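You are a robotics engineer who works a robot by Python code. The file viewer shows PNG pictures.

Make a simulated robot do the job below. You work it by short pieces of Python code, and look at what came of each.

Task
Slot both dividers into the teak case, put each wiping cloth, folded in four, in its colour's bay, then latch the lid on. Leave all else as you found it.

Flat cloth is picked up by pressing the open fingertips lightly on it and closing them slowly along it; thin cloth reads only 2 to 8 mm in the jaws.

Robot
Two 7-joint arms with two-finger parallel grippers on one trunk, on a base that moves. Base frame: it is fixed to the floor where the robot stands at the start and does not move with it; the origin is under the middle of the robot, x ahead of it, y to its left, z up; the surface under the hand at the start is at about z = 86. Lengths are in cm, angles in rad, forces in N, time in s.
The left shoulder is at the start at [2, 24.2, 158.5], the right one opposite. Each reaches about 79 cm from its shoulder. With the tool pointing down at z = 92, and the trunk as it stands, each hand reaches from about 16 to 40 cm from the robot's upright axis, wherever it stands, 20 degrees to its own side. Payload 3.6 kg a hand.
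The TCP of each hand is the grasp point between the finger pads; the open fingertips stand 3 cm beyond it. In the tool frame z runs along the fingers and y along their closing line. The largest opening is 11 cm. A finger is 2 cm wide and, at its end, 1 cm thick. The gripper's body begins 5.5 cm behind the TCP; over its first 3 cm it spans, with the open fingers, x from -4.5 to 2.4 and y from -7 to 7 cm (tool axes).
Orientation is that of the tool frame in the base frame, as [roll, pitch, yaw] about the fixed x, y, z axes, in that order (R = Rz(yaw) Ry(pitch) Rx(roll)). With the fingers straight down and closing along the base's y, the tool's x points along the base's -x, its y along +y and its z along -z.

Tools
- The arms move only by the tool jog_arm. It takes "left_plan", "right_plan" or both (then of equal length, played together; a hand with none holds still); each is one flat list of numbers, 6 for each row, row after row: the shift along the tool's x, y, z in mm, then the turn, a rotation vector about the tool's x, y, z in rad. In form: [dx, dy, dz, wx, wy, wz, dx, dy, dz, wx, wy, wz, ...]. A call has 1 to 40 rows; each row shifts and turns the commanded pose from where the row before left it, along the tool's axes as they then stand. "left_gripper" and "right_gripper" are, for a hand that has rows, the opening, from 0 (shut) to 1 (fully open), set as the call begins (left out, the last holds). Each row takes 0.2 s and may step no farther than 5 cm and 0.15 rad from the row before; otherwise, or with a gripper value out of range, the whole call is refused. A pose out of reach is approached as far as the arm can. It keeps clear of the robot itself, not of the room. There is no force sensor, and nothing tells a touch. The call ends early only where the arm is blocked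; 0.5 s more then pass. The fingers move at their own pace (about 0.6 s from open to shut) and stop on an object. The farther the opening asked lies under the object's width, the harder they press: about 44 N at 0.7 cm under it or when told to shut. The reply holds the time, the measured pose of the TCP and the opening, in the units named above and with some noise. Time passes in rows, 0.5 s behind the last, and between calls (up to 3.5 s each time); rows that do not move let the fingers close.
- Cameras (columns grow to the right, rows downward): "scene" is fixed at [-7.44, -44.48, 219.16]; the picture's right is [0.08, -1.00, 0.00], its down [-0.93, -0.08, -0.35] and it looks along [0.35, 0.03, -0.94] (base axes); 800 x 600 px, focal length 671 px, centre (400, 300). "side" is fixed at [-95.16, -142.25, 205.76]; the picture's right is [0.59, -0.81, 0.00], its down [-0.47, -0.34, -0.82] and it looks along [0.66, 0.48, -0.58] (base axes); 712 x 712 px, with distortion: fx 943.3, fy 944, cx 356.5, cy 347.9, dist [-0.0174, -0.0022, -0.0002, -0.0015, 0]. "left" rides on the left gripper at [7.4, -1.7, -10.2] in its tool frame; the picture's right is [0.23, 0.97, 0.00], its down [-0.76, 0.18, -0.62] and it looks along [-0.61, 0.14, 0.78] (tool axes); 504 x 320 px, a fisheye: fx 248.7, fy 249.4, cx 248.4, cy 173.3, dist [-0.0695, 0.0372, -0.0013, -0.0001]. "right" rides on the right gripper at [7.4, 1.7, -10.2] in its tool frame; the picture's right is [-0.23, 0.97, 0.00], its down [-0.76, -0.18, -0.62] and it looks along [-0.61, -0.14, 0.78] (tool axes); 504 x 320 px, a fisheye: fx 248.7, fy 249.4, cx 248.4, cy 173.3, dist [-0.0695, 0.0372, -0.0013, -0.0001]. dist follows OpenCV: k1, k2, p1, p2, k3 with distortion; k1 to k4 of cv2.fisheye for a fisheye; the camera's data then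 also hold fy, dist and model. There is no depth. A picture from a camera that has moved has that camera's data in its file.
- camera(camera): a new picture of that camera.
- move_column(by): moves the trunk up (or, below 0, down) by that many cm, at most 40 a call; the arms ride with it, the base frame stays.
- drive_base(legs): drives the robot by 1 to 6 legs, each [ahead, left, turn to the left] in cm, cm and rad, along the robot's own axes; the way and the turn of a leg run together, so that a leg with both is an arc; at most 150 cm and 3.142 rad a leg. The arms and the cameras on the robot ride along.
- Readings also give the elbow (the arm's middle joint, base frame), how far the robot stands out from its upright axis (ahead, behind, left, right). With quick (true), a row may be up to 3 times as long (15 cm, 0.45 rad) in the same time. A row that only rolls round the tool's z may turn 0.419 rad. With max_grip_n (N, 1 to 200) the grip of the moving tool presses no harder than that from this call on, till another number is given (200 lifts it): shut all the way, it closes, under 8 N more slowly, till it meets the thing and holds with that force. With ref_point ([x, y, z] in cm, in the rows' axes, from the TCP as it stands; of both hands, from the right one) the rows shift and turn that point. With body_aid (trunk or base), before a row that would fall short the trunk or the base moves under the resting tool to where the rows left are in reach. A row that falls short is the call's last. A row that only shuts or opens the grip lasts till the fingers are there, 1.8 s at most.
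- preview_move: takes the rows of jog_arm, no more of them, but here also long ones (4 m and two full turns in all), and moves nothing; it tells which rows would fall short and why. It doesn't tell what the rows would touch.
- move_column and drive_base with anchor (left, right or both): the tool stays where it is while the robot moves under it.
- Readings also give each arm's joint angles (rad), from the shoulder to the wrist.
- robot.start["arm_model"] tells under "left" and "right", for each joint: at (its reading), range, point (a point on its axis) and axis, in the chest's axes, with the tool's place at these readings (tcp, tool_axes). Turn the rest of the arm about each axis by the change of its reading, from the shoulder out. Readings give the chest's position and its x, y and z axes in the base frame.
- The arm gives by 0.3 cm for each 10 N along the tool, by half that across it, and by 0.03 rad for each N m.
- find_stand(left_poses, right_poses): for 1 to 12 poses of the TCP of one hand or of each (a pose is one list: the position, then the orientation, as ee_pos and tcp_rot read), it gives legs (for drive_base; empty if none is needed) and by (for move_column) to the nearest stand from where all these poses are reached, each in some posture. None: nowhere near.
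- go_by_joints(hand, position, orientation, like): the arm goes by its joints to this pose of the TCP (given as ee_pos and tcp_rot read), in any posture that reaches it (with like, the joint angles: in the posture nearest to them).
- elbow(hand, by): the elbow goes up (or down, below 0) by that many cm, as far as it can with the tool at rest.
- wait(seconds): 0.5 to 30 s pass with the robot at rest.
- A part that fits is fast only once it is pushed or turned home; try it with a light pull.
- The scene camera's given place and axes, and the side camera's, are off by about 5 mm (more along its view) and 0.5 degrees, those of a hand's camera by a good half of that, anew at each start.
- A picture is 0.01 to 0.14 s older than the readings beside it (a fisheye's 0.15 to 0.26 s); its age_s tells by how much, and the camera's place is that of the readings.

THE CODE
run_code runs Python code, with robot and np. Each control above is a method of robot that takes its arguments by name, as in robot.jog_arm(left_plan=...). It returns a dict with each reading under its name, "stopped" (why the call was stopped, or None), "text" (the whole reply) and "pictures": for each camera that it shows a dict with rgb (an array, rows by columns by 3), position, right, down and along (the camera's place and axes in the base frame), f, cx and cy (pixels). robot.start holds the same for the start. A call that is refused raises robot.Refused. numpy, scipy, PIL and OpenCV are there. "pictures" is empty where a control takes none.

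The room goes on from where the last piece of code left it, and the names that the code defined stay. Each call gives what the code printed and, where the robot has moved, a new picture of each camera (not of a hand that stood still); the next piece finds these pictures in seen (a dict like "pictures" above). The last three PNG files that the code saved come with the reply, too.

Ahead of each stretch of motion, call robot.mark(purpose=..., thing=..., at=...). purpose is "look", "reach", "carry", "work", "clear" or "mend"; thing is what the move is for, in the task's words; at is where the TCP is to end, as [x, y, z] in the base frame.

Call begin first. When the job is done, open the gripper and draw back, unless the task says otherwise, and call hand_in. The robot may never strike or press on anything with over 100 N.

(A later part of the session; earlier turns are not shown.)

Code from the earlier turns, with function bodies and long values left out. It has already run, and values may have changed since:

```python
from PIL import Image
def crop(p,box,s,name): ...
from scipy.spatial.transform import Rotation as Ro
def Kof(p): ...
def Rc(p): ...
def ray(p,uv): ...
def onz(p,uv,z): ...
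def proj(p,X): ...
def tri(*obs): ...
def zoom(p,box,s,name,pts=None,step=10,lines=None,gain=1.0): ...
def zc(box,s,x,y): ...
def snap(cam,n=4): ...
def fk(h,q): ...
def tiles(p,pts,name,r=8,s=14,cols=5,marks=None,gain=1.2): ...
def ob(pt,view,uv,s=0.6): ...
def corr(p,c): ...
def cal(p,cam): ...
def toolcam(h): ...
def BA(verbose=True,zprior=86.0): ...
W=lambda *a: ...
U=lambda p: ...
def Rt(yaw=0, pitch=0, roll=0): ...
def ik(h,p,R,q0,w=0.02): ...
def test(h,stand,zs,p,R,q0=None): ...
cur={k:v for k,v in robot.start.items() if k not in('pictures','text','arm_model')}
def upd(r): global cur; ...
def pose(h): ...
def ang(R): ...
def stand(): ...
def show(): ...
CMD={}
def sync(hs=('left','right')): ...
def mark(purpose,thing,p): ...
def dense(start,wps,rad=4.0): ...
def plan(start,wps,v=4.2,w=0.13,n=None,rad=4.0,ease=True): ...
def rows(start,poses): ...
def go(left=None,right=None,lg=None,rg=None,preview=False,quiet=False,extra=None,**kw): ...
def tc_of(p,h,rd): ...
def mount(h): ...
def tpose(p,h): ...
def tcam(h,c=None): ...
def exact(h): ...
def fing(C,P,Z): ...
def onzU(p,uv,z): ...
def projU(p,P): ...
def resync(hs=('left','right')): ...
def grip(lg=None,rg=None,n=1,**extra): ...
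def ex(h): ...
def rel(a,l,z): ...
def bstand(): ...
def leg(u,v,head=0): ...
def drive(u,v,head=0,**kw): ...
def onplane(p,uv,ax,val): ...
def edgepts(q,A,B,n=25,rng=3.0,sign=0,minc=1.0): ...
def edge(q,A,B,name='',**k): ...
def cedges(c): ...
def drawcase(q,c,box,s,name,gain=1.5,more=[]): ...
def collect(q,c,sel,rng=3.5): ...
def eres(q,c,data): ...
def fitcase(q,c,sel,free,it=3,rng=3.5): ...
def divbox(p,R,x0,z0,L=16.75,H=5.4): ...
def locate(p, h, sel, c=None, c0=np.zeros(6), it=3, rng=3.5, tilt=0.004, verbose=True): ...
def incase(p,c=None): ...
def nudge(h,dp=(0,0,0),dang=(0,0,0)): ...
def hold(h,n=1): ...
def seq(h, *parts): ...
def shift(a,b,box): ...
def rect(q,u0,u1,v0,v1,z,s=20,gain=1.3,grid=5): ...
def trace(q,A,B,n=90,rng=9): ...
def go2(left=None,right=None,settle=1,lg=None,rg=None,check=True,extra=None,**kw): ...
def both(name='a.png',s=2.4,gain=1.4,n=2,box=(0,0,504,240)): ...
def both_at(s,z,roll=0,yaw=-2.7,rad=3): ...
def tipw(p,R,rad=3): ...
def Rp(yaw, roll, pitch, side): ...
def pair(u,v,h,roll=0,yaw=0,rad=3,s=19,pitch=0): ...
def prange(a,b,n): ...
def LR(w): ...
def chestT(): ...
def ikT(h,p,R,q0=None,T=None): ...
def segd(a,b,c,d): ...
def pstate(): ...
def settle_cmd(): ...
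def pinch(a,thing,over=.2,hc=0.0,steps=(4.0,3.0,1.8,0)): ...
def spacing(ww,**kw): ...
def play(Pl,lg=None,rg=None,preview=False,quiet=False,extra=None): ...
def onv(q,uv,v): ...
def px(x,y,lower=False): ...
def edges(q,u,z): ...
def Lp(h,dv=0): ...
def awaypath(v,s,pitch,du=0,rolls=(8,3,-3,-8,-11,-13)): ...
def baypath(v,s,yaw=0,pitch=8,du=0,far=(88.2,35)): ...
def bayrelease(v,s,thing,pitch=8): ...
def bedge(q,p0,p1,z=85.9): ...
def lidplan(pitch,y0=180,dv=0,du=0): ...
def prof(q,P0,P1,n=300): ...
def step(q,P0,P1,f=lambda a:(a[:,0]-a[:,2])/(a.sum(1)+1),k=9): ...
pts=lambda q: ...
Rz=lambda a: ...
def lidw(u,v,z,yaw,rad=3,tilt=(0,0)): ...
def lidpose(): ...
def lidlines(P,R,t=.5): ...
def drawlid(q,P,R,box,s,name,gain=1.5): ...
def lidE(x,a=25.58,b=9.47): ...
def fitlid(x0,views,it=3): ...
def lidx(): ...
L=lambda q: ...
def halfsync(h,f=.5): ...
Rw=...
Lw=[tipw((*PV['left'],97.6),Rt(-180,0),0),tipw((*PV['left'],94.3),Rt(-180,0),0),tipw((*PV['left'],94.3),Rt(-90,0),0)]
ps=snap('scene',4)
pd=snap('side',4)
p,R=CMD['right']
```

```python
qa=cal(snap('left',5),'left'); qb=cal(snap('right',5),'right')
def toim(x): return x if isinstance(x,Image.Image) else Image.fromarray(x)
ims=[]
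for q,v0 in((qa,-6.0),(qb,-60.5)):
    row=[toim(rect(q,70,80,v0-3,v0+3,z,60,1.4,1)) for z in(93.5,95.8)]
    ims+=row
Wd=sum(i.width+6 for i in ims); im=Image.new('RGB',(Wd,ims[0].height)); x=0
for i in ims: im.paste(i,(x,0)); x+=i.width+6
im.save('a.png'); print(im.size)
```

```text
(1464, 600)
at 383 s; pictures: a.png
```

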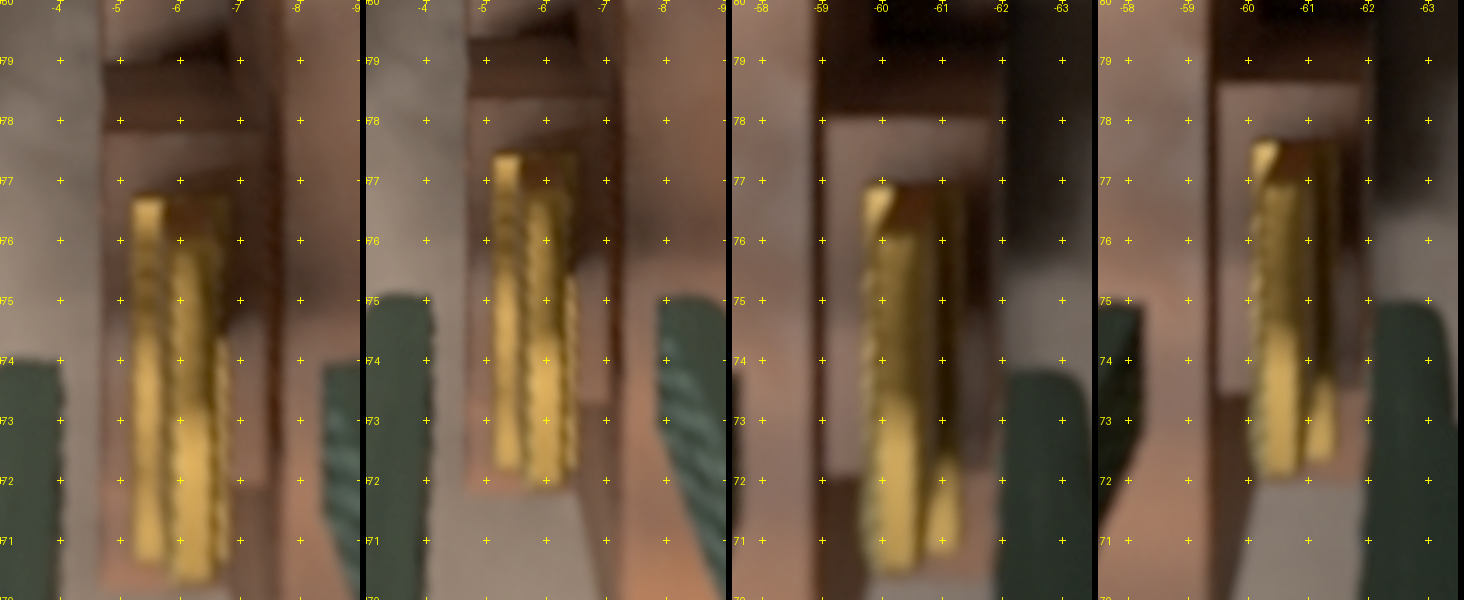

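```python
resync()
PV={'left':(74.95,-6.02),'right':(75.12,-60.5)}
GL=tipw((*PV['left'],94.35),Rt(-180),0); GR=tipw((*PV['right'],94.35),Rt(180),0)
mark('reach','latches',GR[0])
go2(left=[GL],right=[GR],n=3,settle=0)
play({'left':hold('left',3),'right':hold('right',3)},lg=0,rg=0,extra={'max_grip_n':15},quiet=True)
for h in('left','right'): ex(h); print(cur[h+'_width'])
qa,qb=both('c.png',s=2.4,box=(60,0,444,260))
```

```text
left exact [74.99 -6.2  97.62] [-179.81    0.28   -0.34] vs cmd [ 0.04 -0.18  0.07]
   width 3.16
right exact [ 75.05 -60.47  97.6 ] [179.83  -0.04   0.14] vs cmd [-0.07  0.03  0.05]
   width 3.19
left exact [74.93 -6.01 97.7 ] [-179.77    0.13    0.06] vs cmd [-0.02  0.01  0.15]
0.77
right exact [ 75.02 -60.67  97.63] [179.85  -0.27   0.08] vs cmd [-0.1  -0.17  0.08]
0.76
at 386 s; pictures: scene, right, left, side, c.png
```

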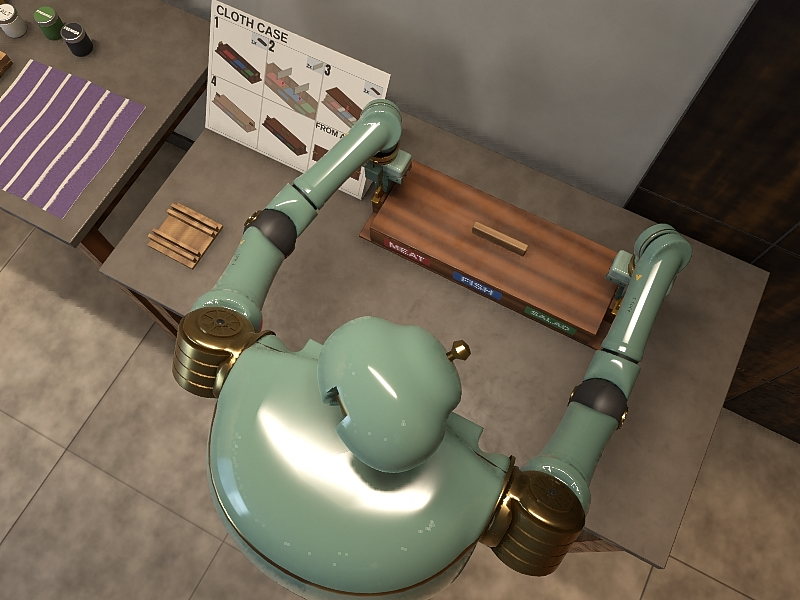

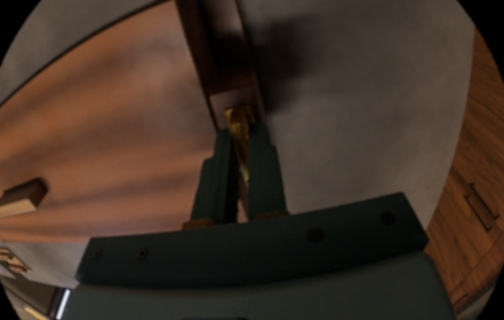

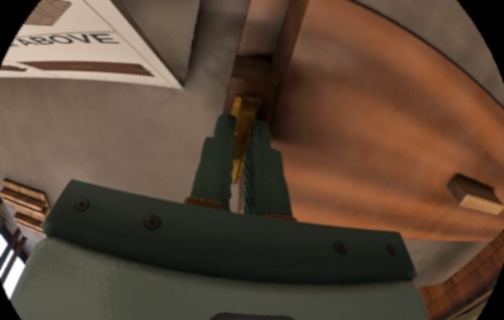

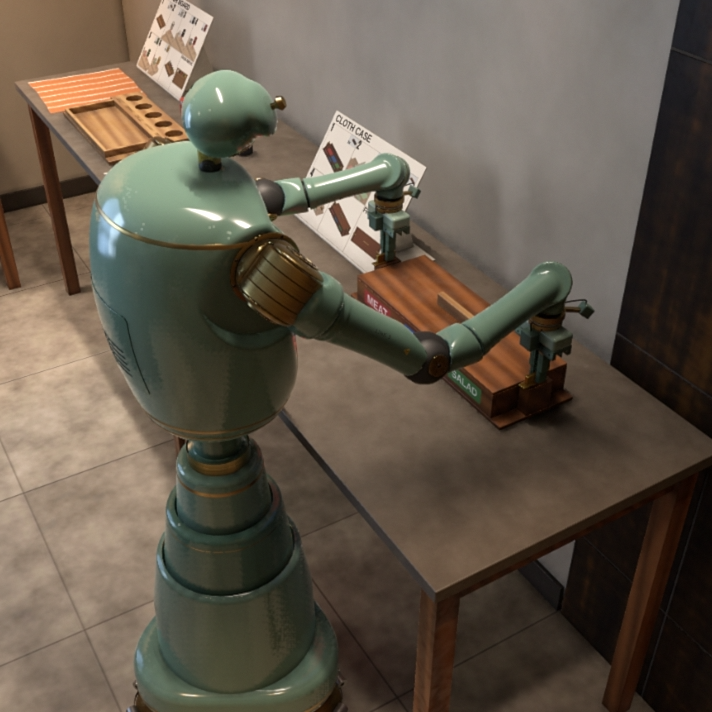

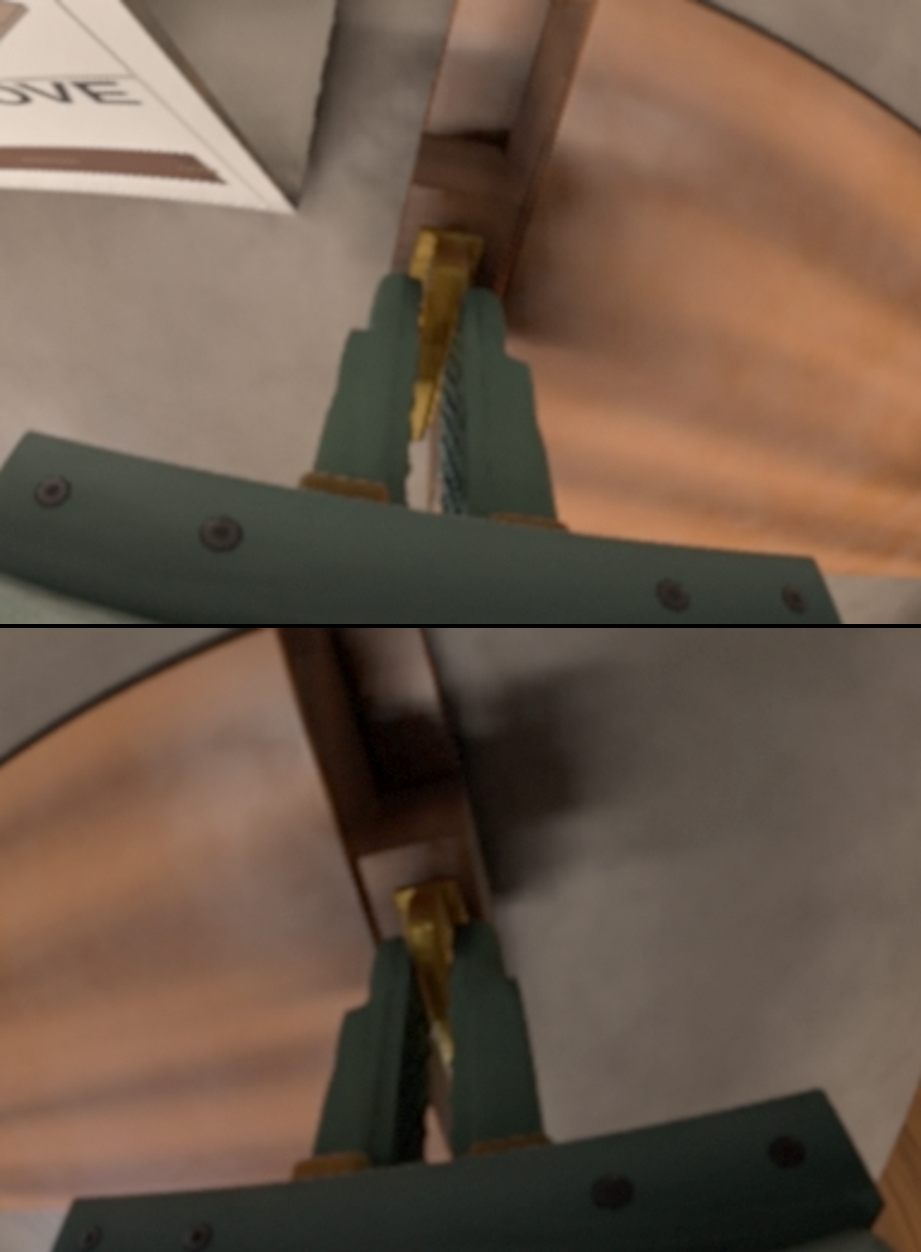

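```python
PV={'left':(74.95,-6.03),'right':(75.1,-60.57)}
def lw(a): return tipw((*PV['left'],94.35),Rt(-180+a),0)
def rw(a): return tipw((*PV['right'],94.35),Rt(180-a),0)
mark('work','latches',rw(90)[0])
go2(left=[lw(40)],right=[rw(40)],n=6,settle=0)
qa,qb=both('c.png',s=2.4,box=(60,0,444,260))
```

```text
left exact [74.89 -6.1  97.65] [-139.92    0.23   -0.  ] vs cmd [-0.06 -0.07  0.1 ]
   width 0.77
right exact [ 75.11 -60.66  97.49] [140.26  -0.17   0.11] vs cmd [ 0.01 -0.09 -0.06]
   width 0.79
at 388 s; pictures: scene, right, left, side, c.png
```

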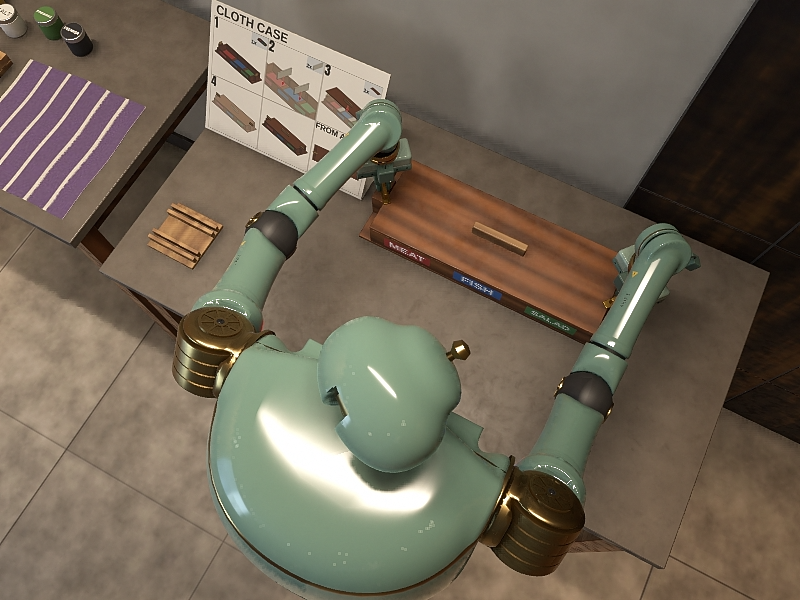

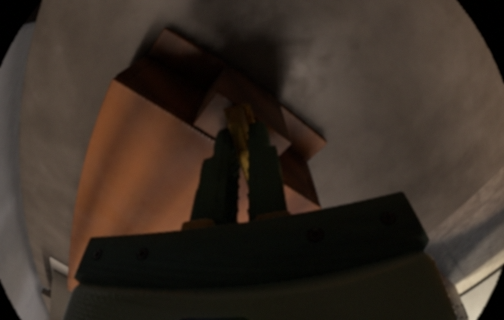

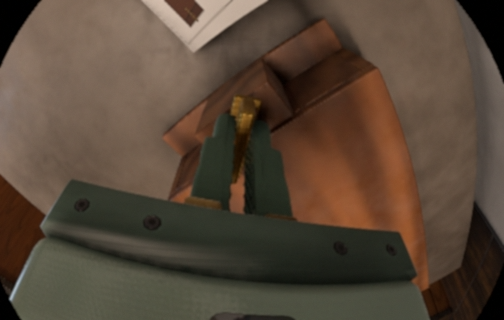

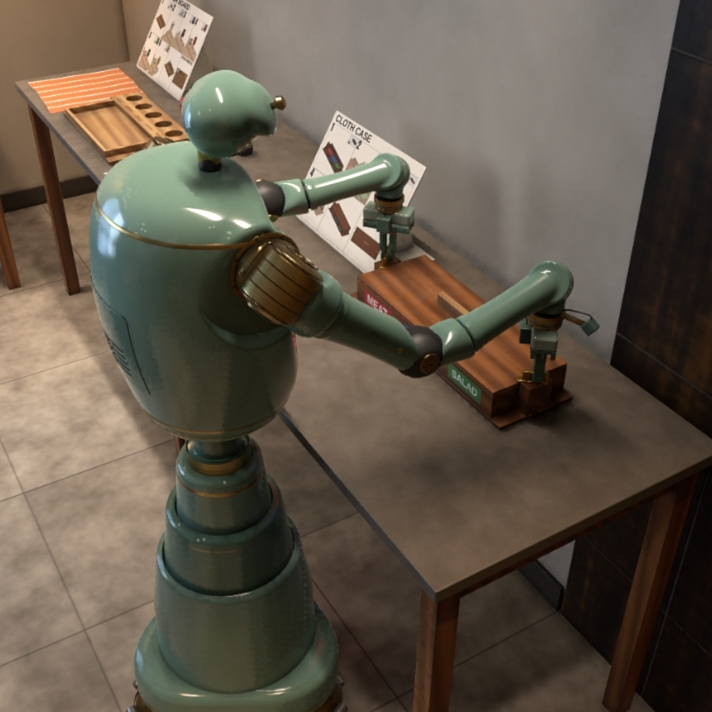

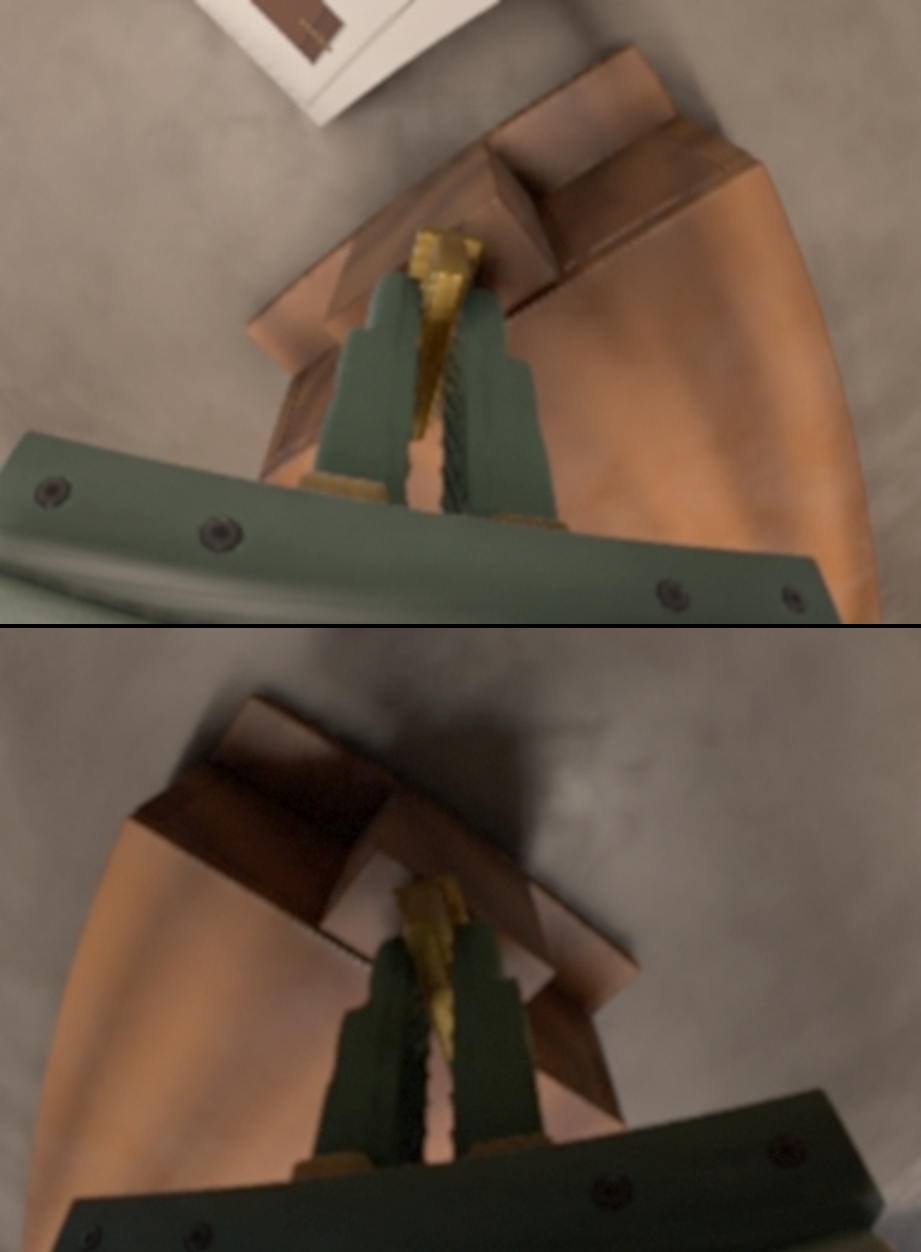

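```python
mark('work','latches',rw(90)[0])
go2(left=[lw(90)],right=[rw(90.3)],n=7,settle=0)
qa,qb=both('c.png',s=2.4,box=(60,0,444,260))
ps=snap('scene',4); pd=snap('side',4)
zoom(ps,(350,140,650,360),4,'a.png',step=0)
zoom(pd,(400,290,590,435),6,'b.png',step=0)
```

```text
left exact [75.   -6.09 97.66] [-89.88  -0.03   0.18] vs cmd [ 0.05 -0.06  0.11]
   width 0.77
right exact [ 75.05 -60.54  97.55] [89.77  0.11  0.03] vs cmd [-0.05  0.03 -0.  ]
   width 0.79
at 390 s; pictures: scene, right, left, side, c.png, a.png, b.png
```

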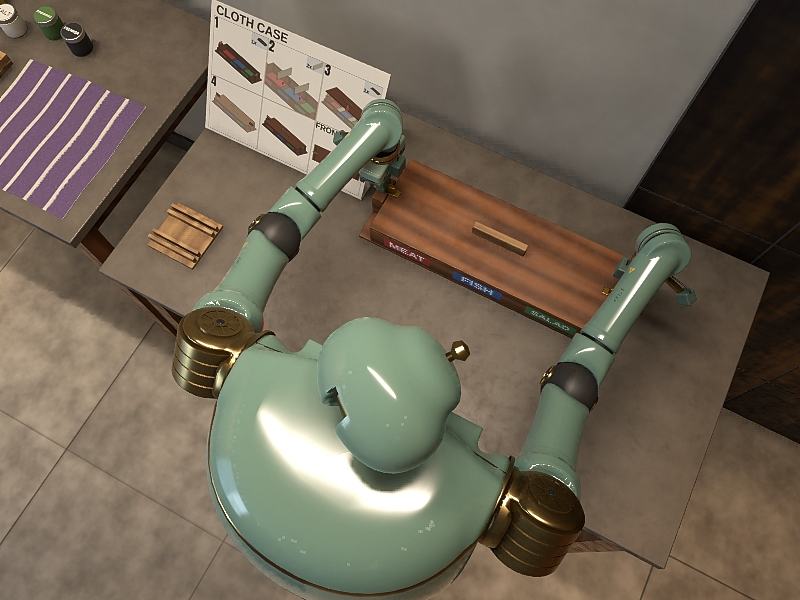

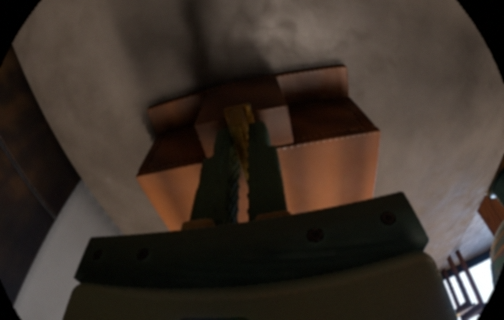

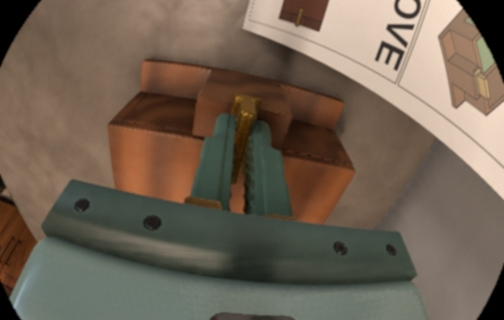

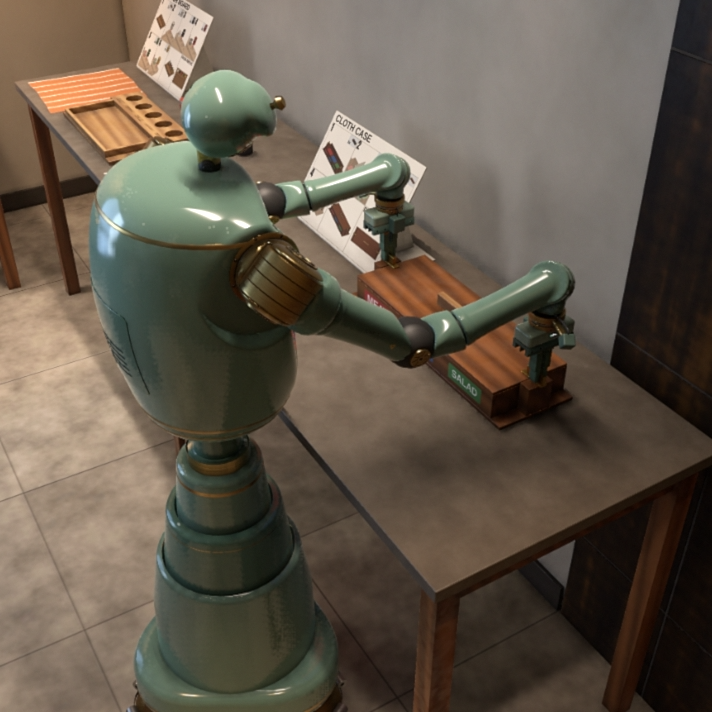

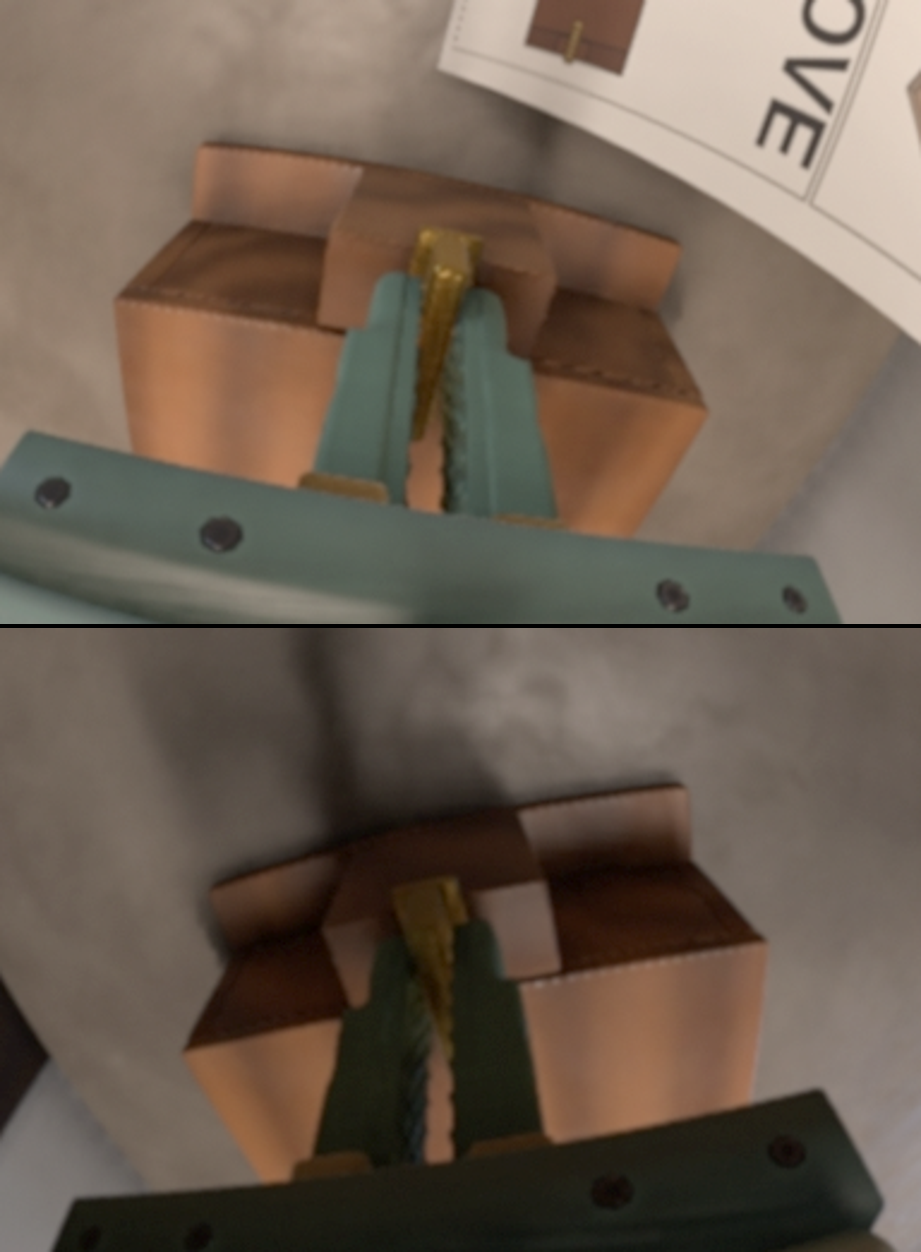

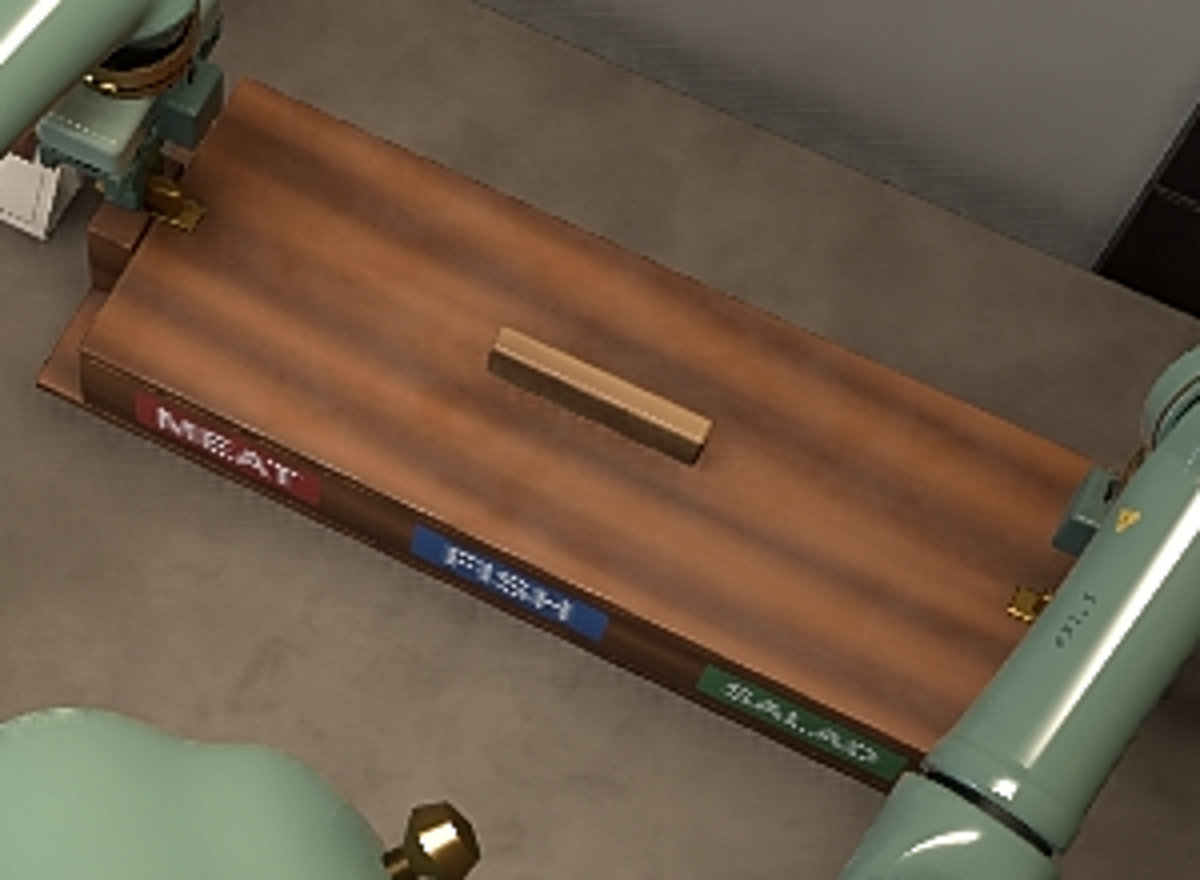

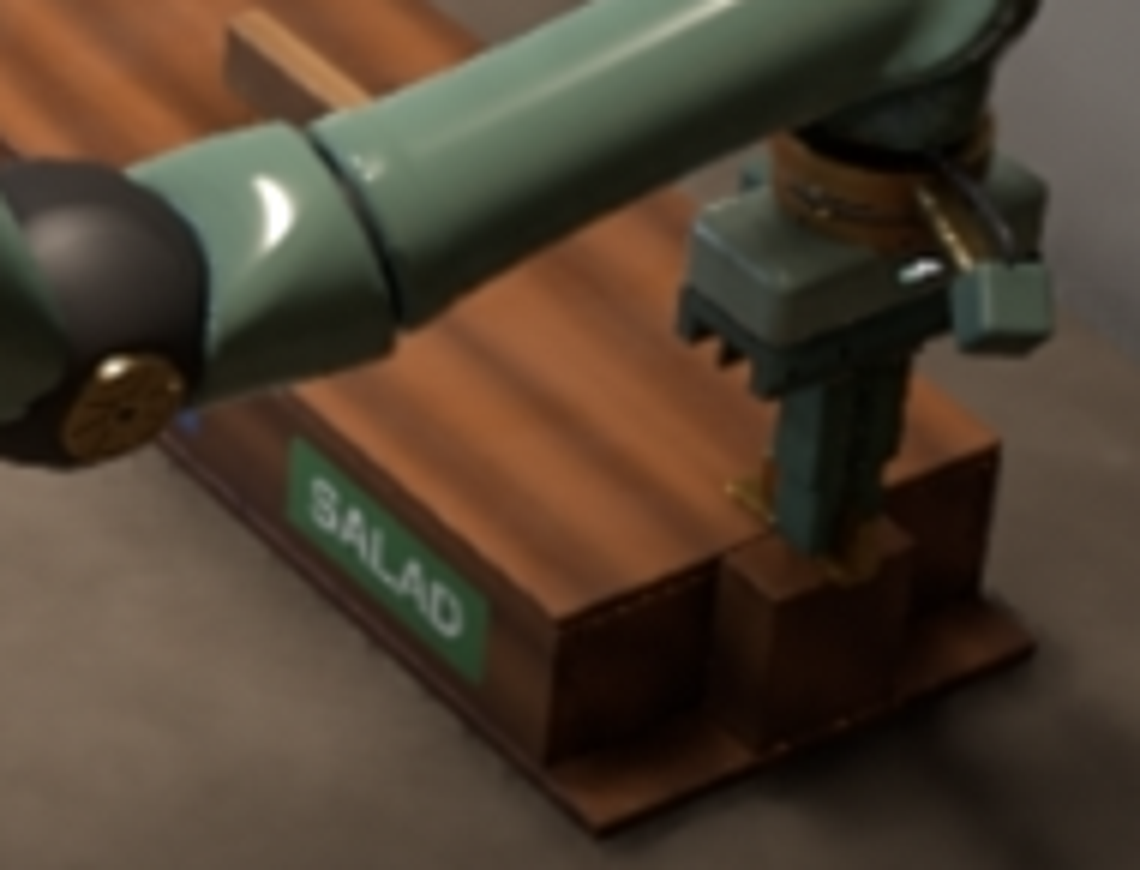

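```python
pl,Rl=CMD['left']; pr,Rr=CMD['right']
Lc=[(pl+[0,0,5.5],Rl,2.5),(np.array([62,-3.,108.]),Rl,0)]
Rc=[(pr+[0,0,5.5],Rr,2.5),(np.array([62,-63.,108.]),Rr,0)]
t=go(left=Lc,right=Rc,preview=True)
```

```text
6 rows: right hand would fall short: row 6 (row 6: joint 5, 6 at its end (1 is at the shoulder); short by 1.7 cm and 0.0 rad; another posture of the arm reaches the last pose; with body_aid the robot looks for a place from which the rows are in reach)
at 390 s; pictures: scene, side
```

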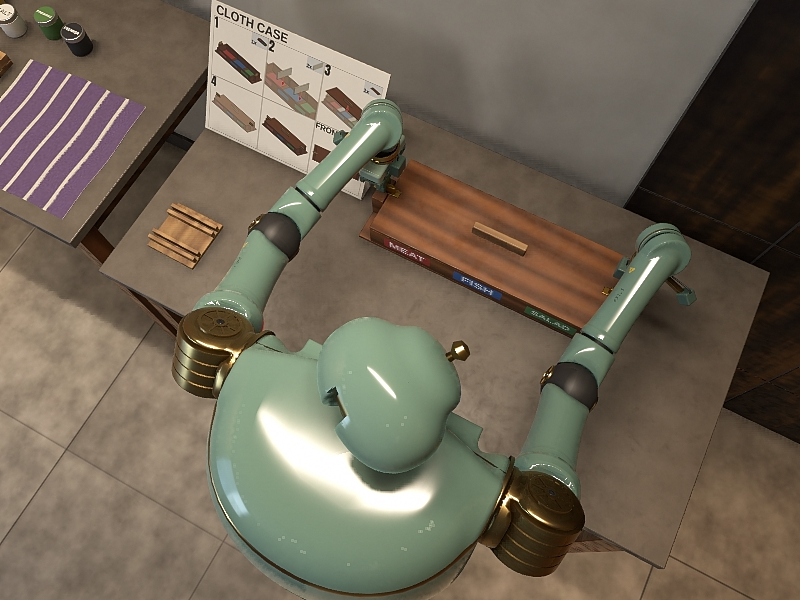

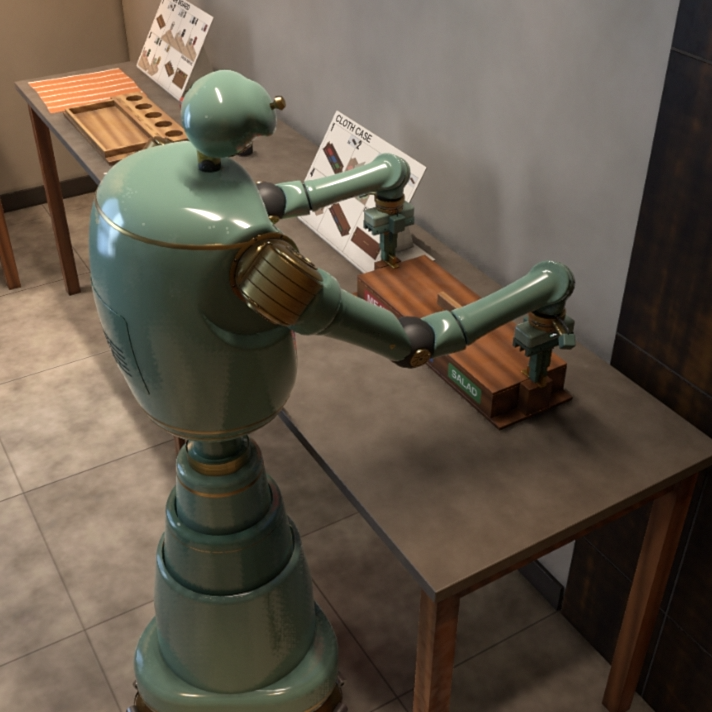

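```python
Ty=Ro.from_euler('y',-np.radians(20)).as_matrix()
Lc=[(pl+[0,0,5.5],Rl,2.5),(np.array([64,-3.,109.]),Ty@Rl,0)]
Rc=[(pr+[0,0,5.5],Rr,2.5),(np.array([64,-64.,109.]),Ty@Rr,0)]
t=go(left=Lc,right=Rc,preview=True,n=8)
```

```text
8 rows: every row is in reach
at 390 s; pictures: scene, side
```

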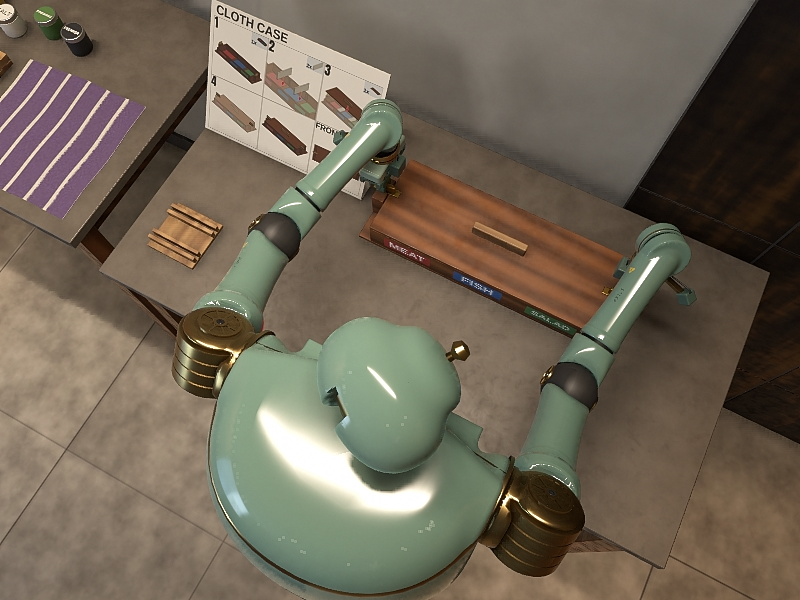

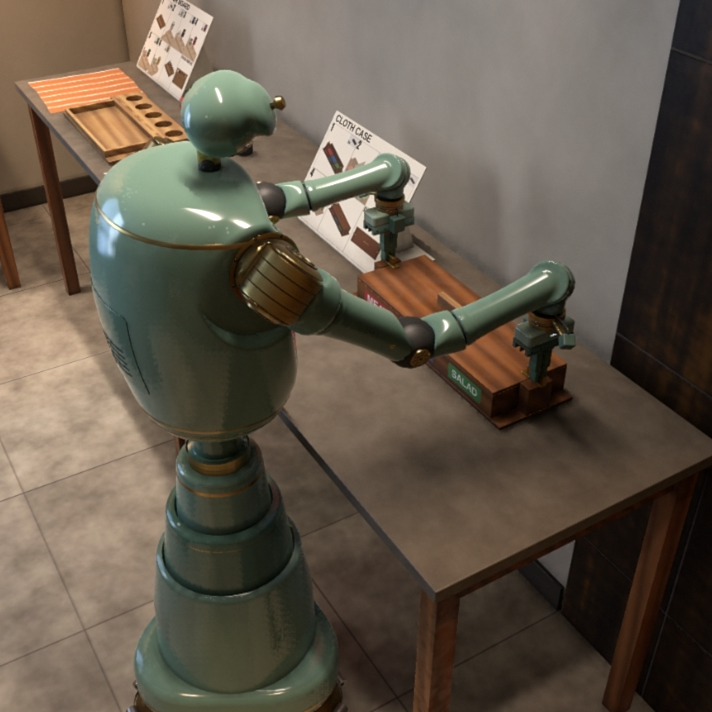

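```python
mark('clear','latches',Rc[-1][0])
Pl={'left':hold('left',3)+plan(CMD['left'],Lc,n=8),'right':hold('right',3)+plan(CMD['right'],Rc,n=8)}
play(Pl,lg=7,rg=7,extra={'max_grip_n':200},quiet=True)
show()
ps=snap('scene',4); pd=snap('side',4)
zoom(ps,(350,140,650,360),4,'a.png',step=0)
zoom(pd,(340,230,590,435),4.6,'b.png',step=0)
qs=cal(ps,'scene')
rect(qs,62,90,-68,2,93.6,18,1.3,5).save('c.png')
```

```text
left [ 64.25  -3.11 109.02] [-89.75   0.11 -19.74] w 6.98 q [ 0.67  0.78 -0.43  2.06  1.74 -2.36 -0.02] elb [ 37.71  12.45 113.31]
right [ 63.99 -64.16 108.76] [89.66  0.34 20.09] w 7.02 q [ 0.52  0.5  -0.09  2.07  2.41  2.88  0.61] elb [ 37.27 -71.41 107.18]
chest [ 20.54 -32.64 130.6 ] head 0.10 t 393.3
Traceback (most recent call last):
  File "code159", line 8, in <module>
    qs=cal(ps,'scene')
  File "code9", line 32, in cal
    def cal(p,cam): return corr(p,CAL[cam])
                           ~~~~^^^^^^^^^^^^
  File "code9", line 28, in corr
    q=dict(p); R=Rc(p); u,_,vt=np.linalg.svd(R); R=u@vt
                 ~~^^^
TypeError: 'list' object is not callable
at 393 s; pictures: scene, right, left, side, a.png, b.png
```

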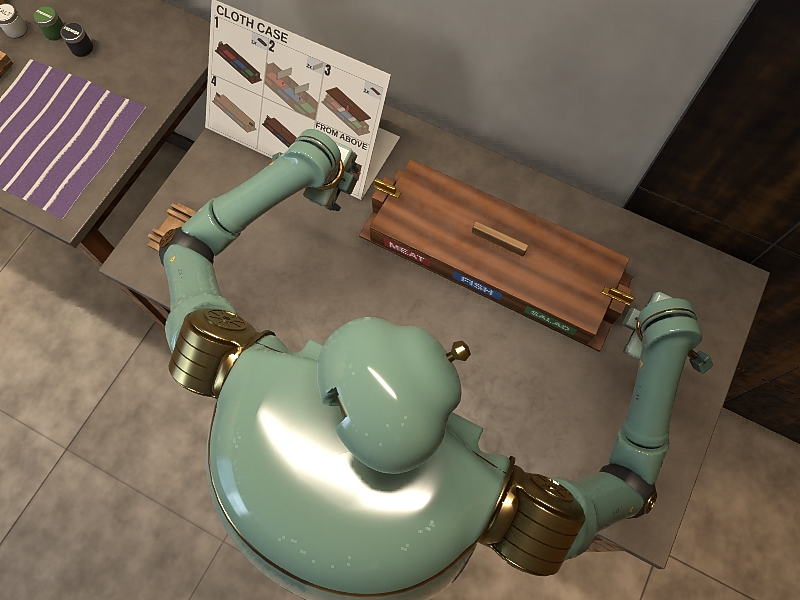

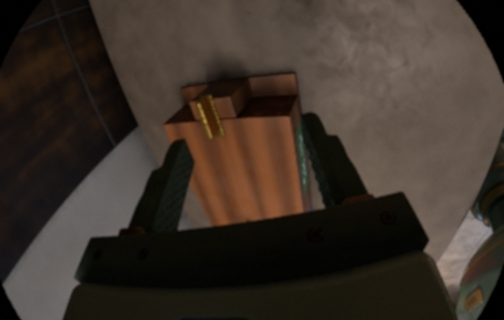

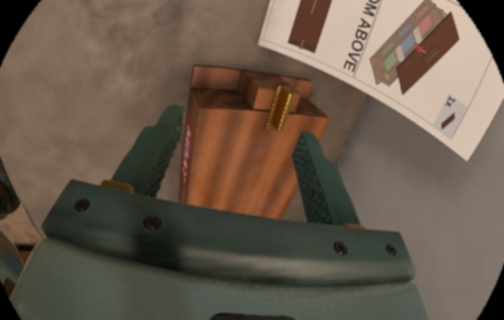

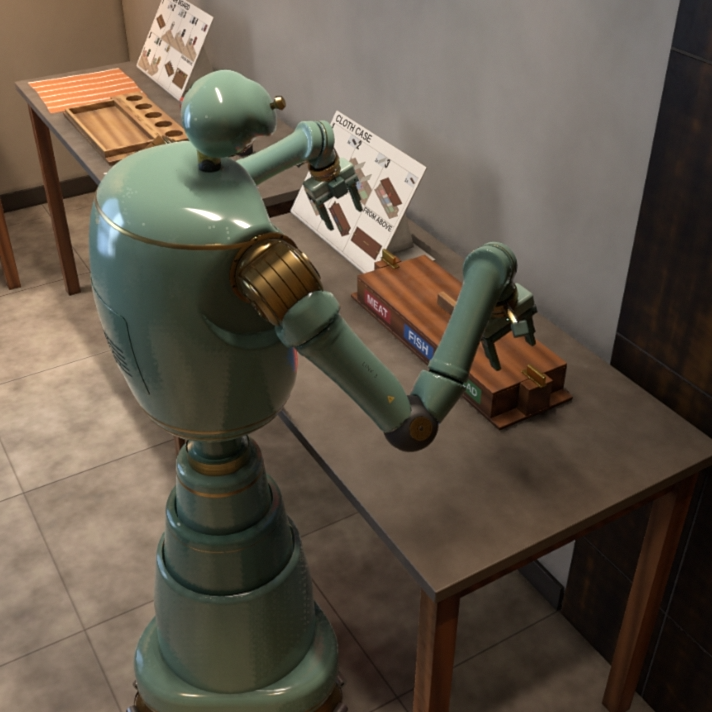

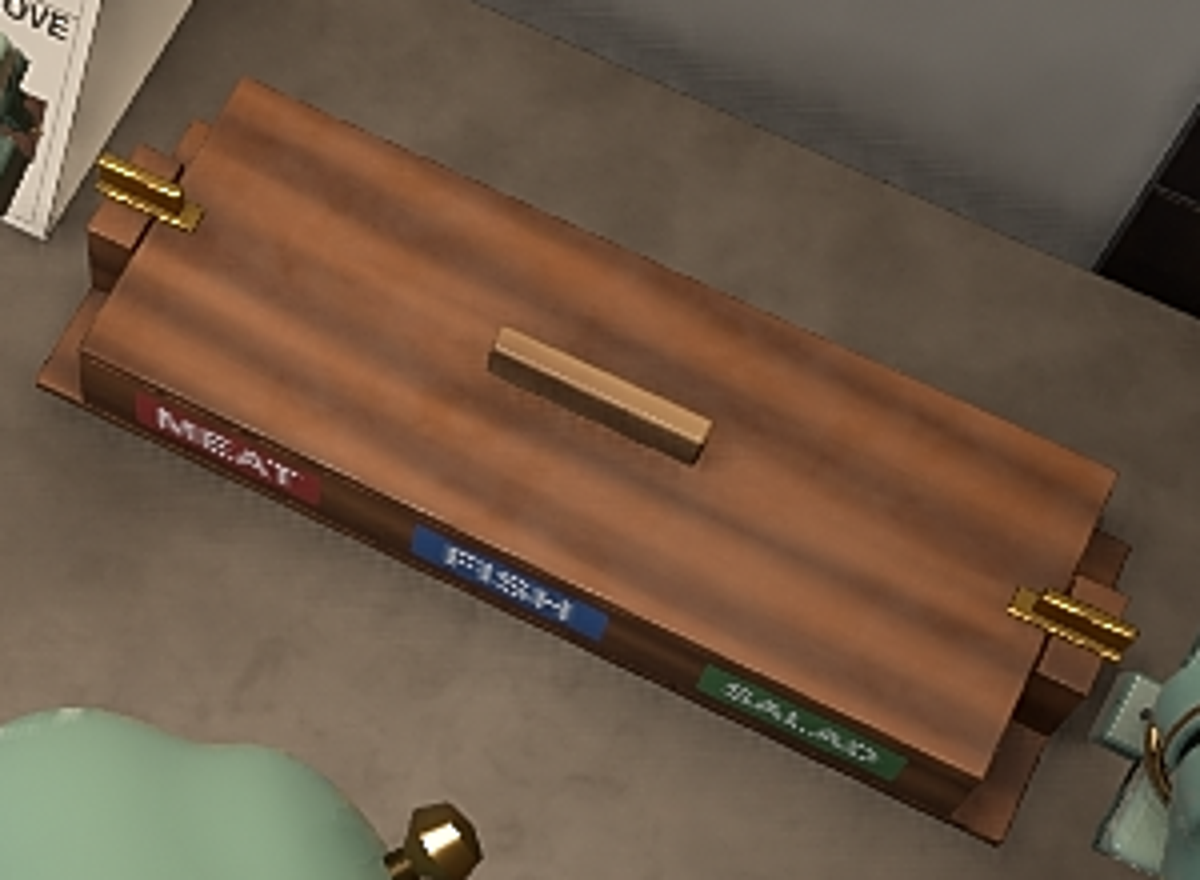

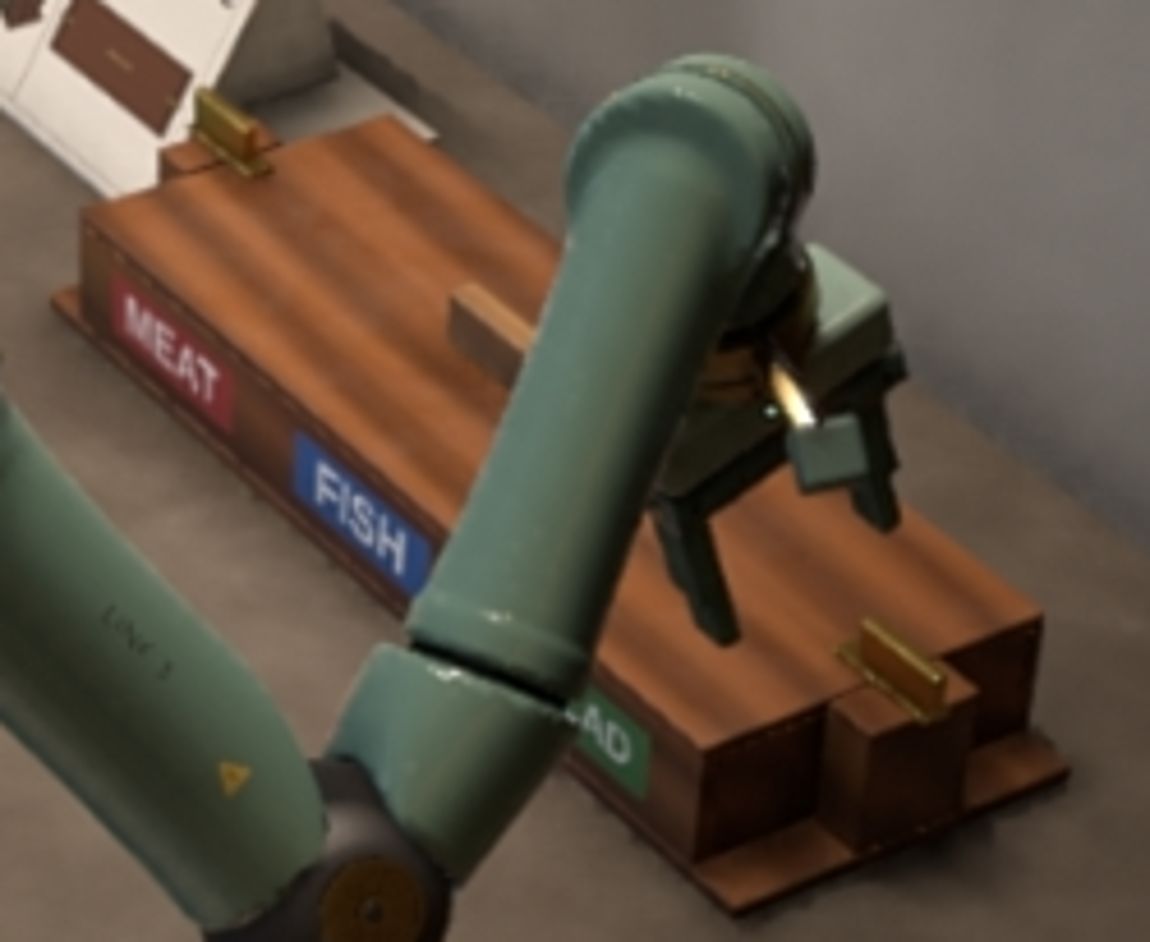

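```python
s0=robot.start['pictures']
ps=snap('scene',4); pd=snap('side',4)
im=Image.new('RGB',(1600,600)); im.paste(Image.fromarray(s0['scene']['rgb']),(0,0)); im.paste(Image.fromarray(ps['rgb']),(800,0)); im.save('a.png')
im=Image.new('RGB',(1424,712)); im.paste(Image.fromarray(s0['side']['rgb']),(0,0)); im.paste(Image.fromarray(pd['rgb']),(712,0)); im.save('b.png')
Image.fromarray(pd['rgb'][310:410,250:350]).resize((800,800),Image.BICUBIC).save('c.png')
```

```text
at 393 s; pictures: a.png, b.png, c.png
```

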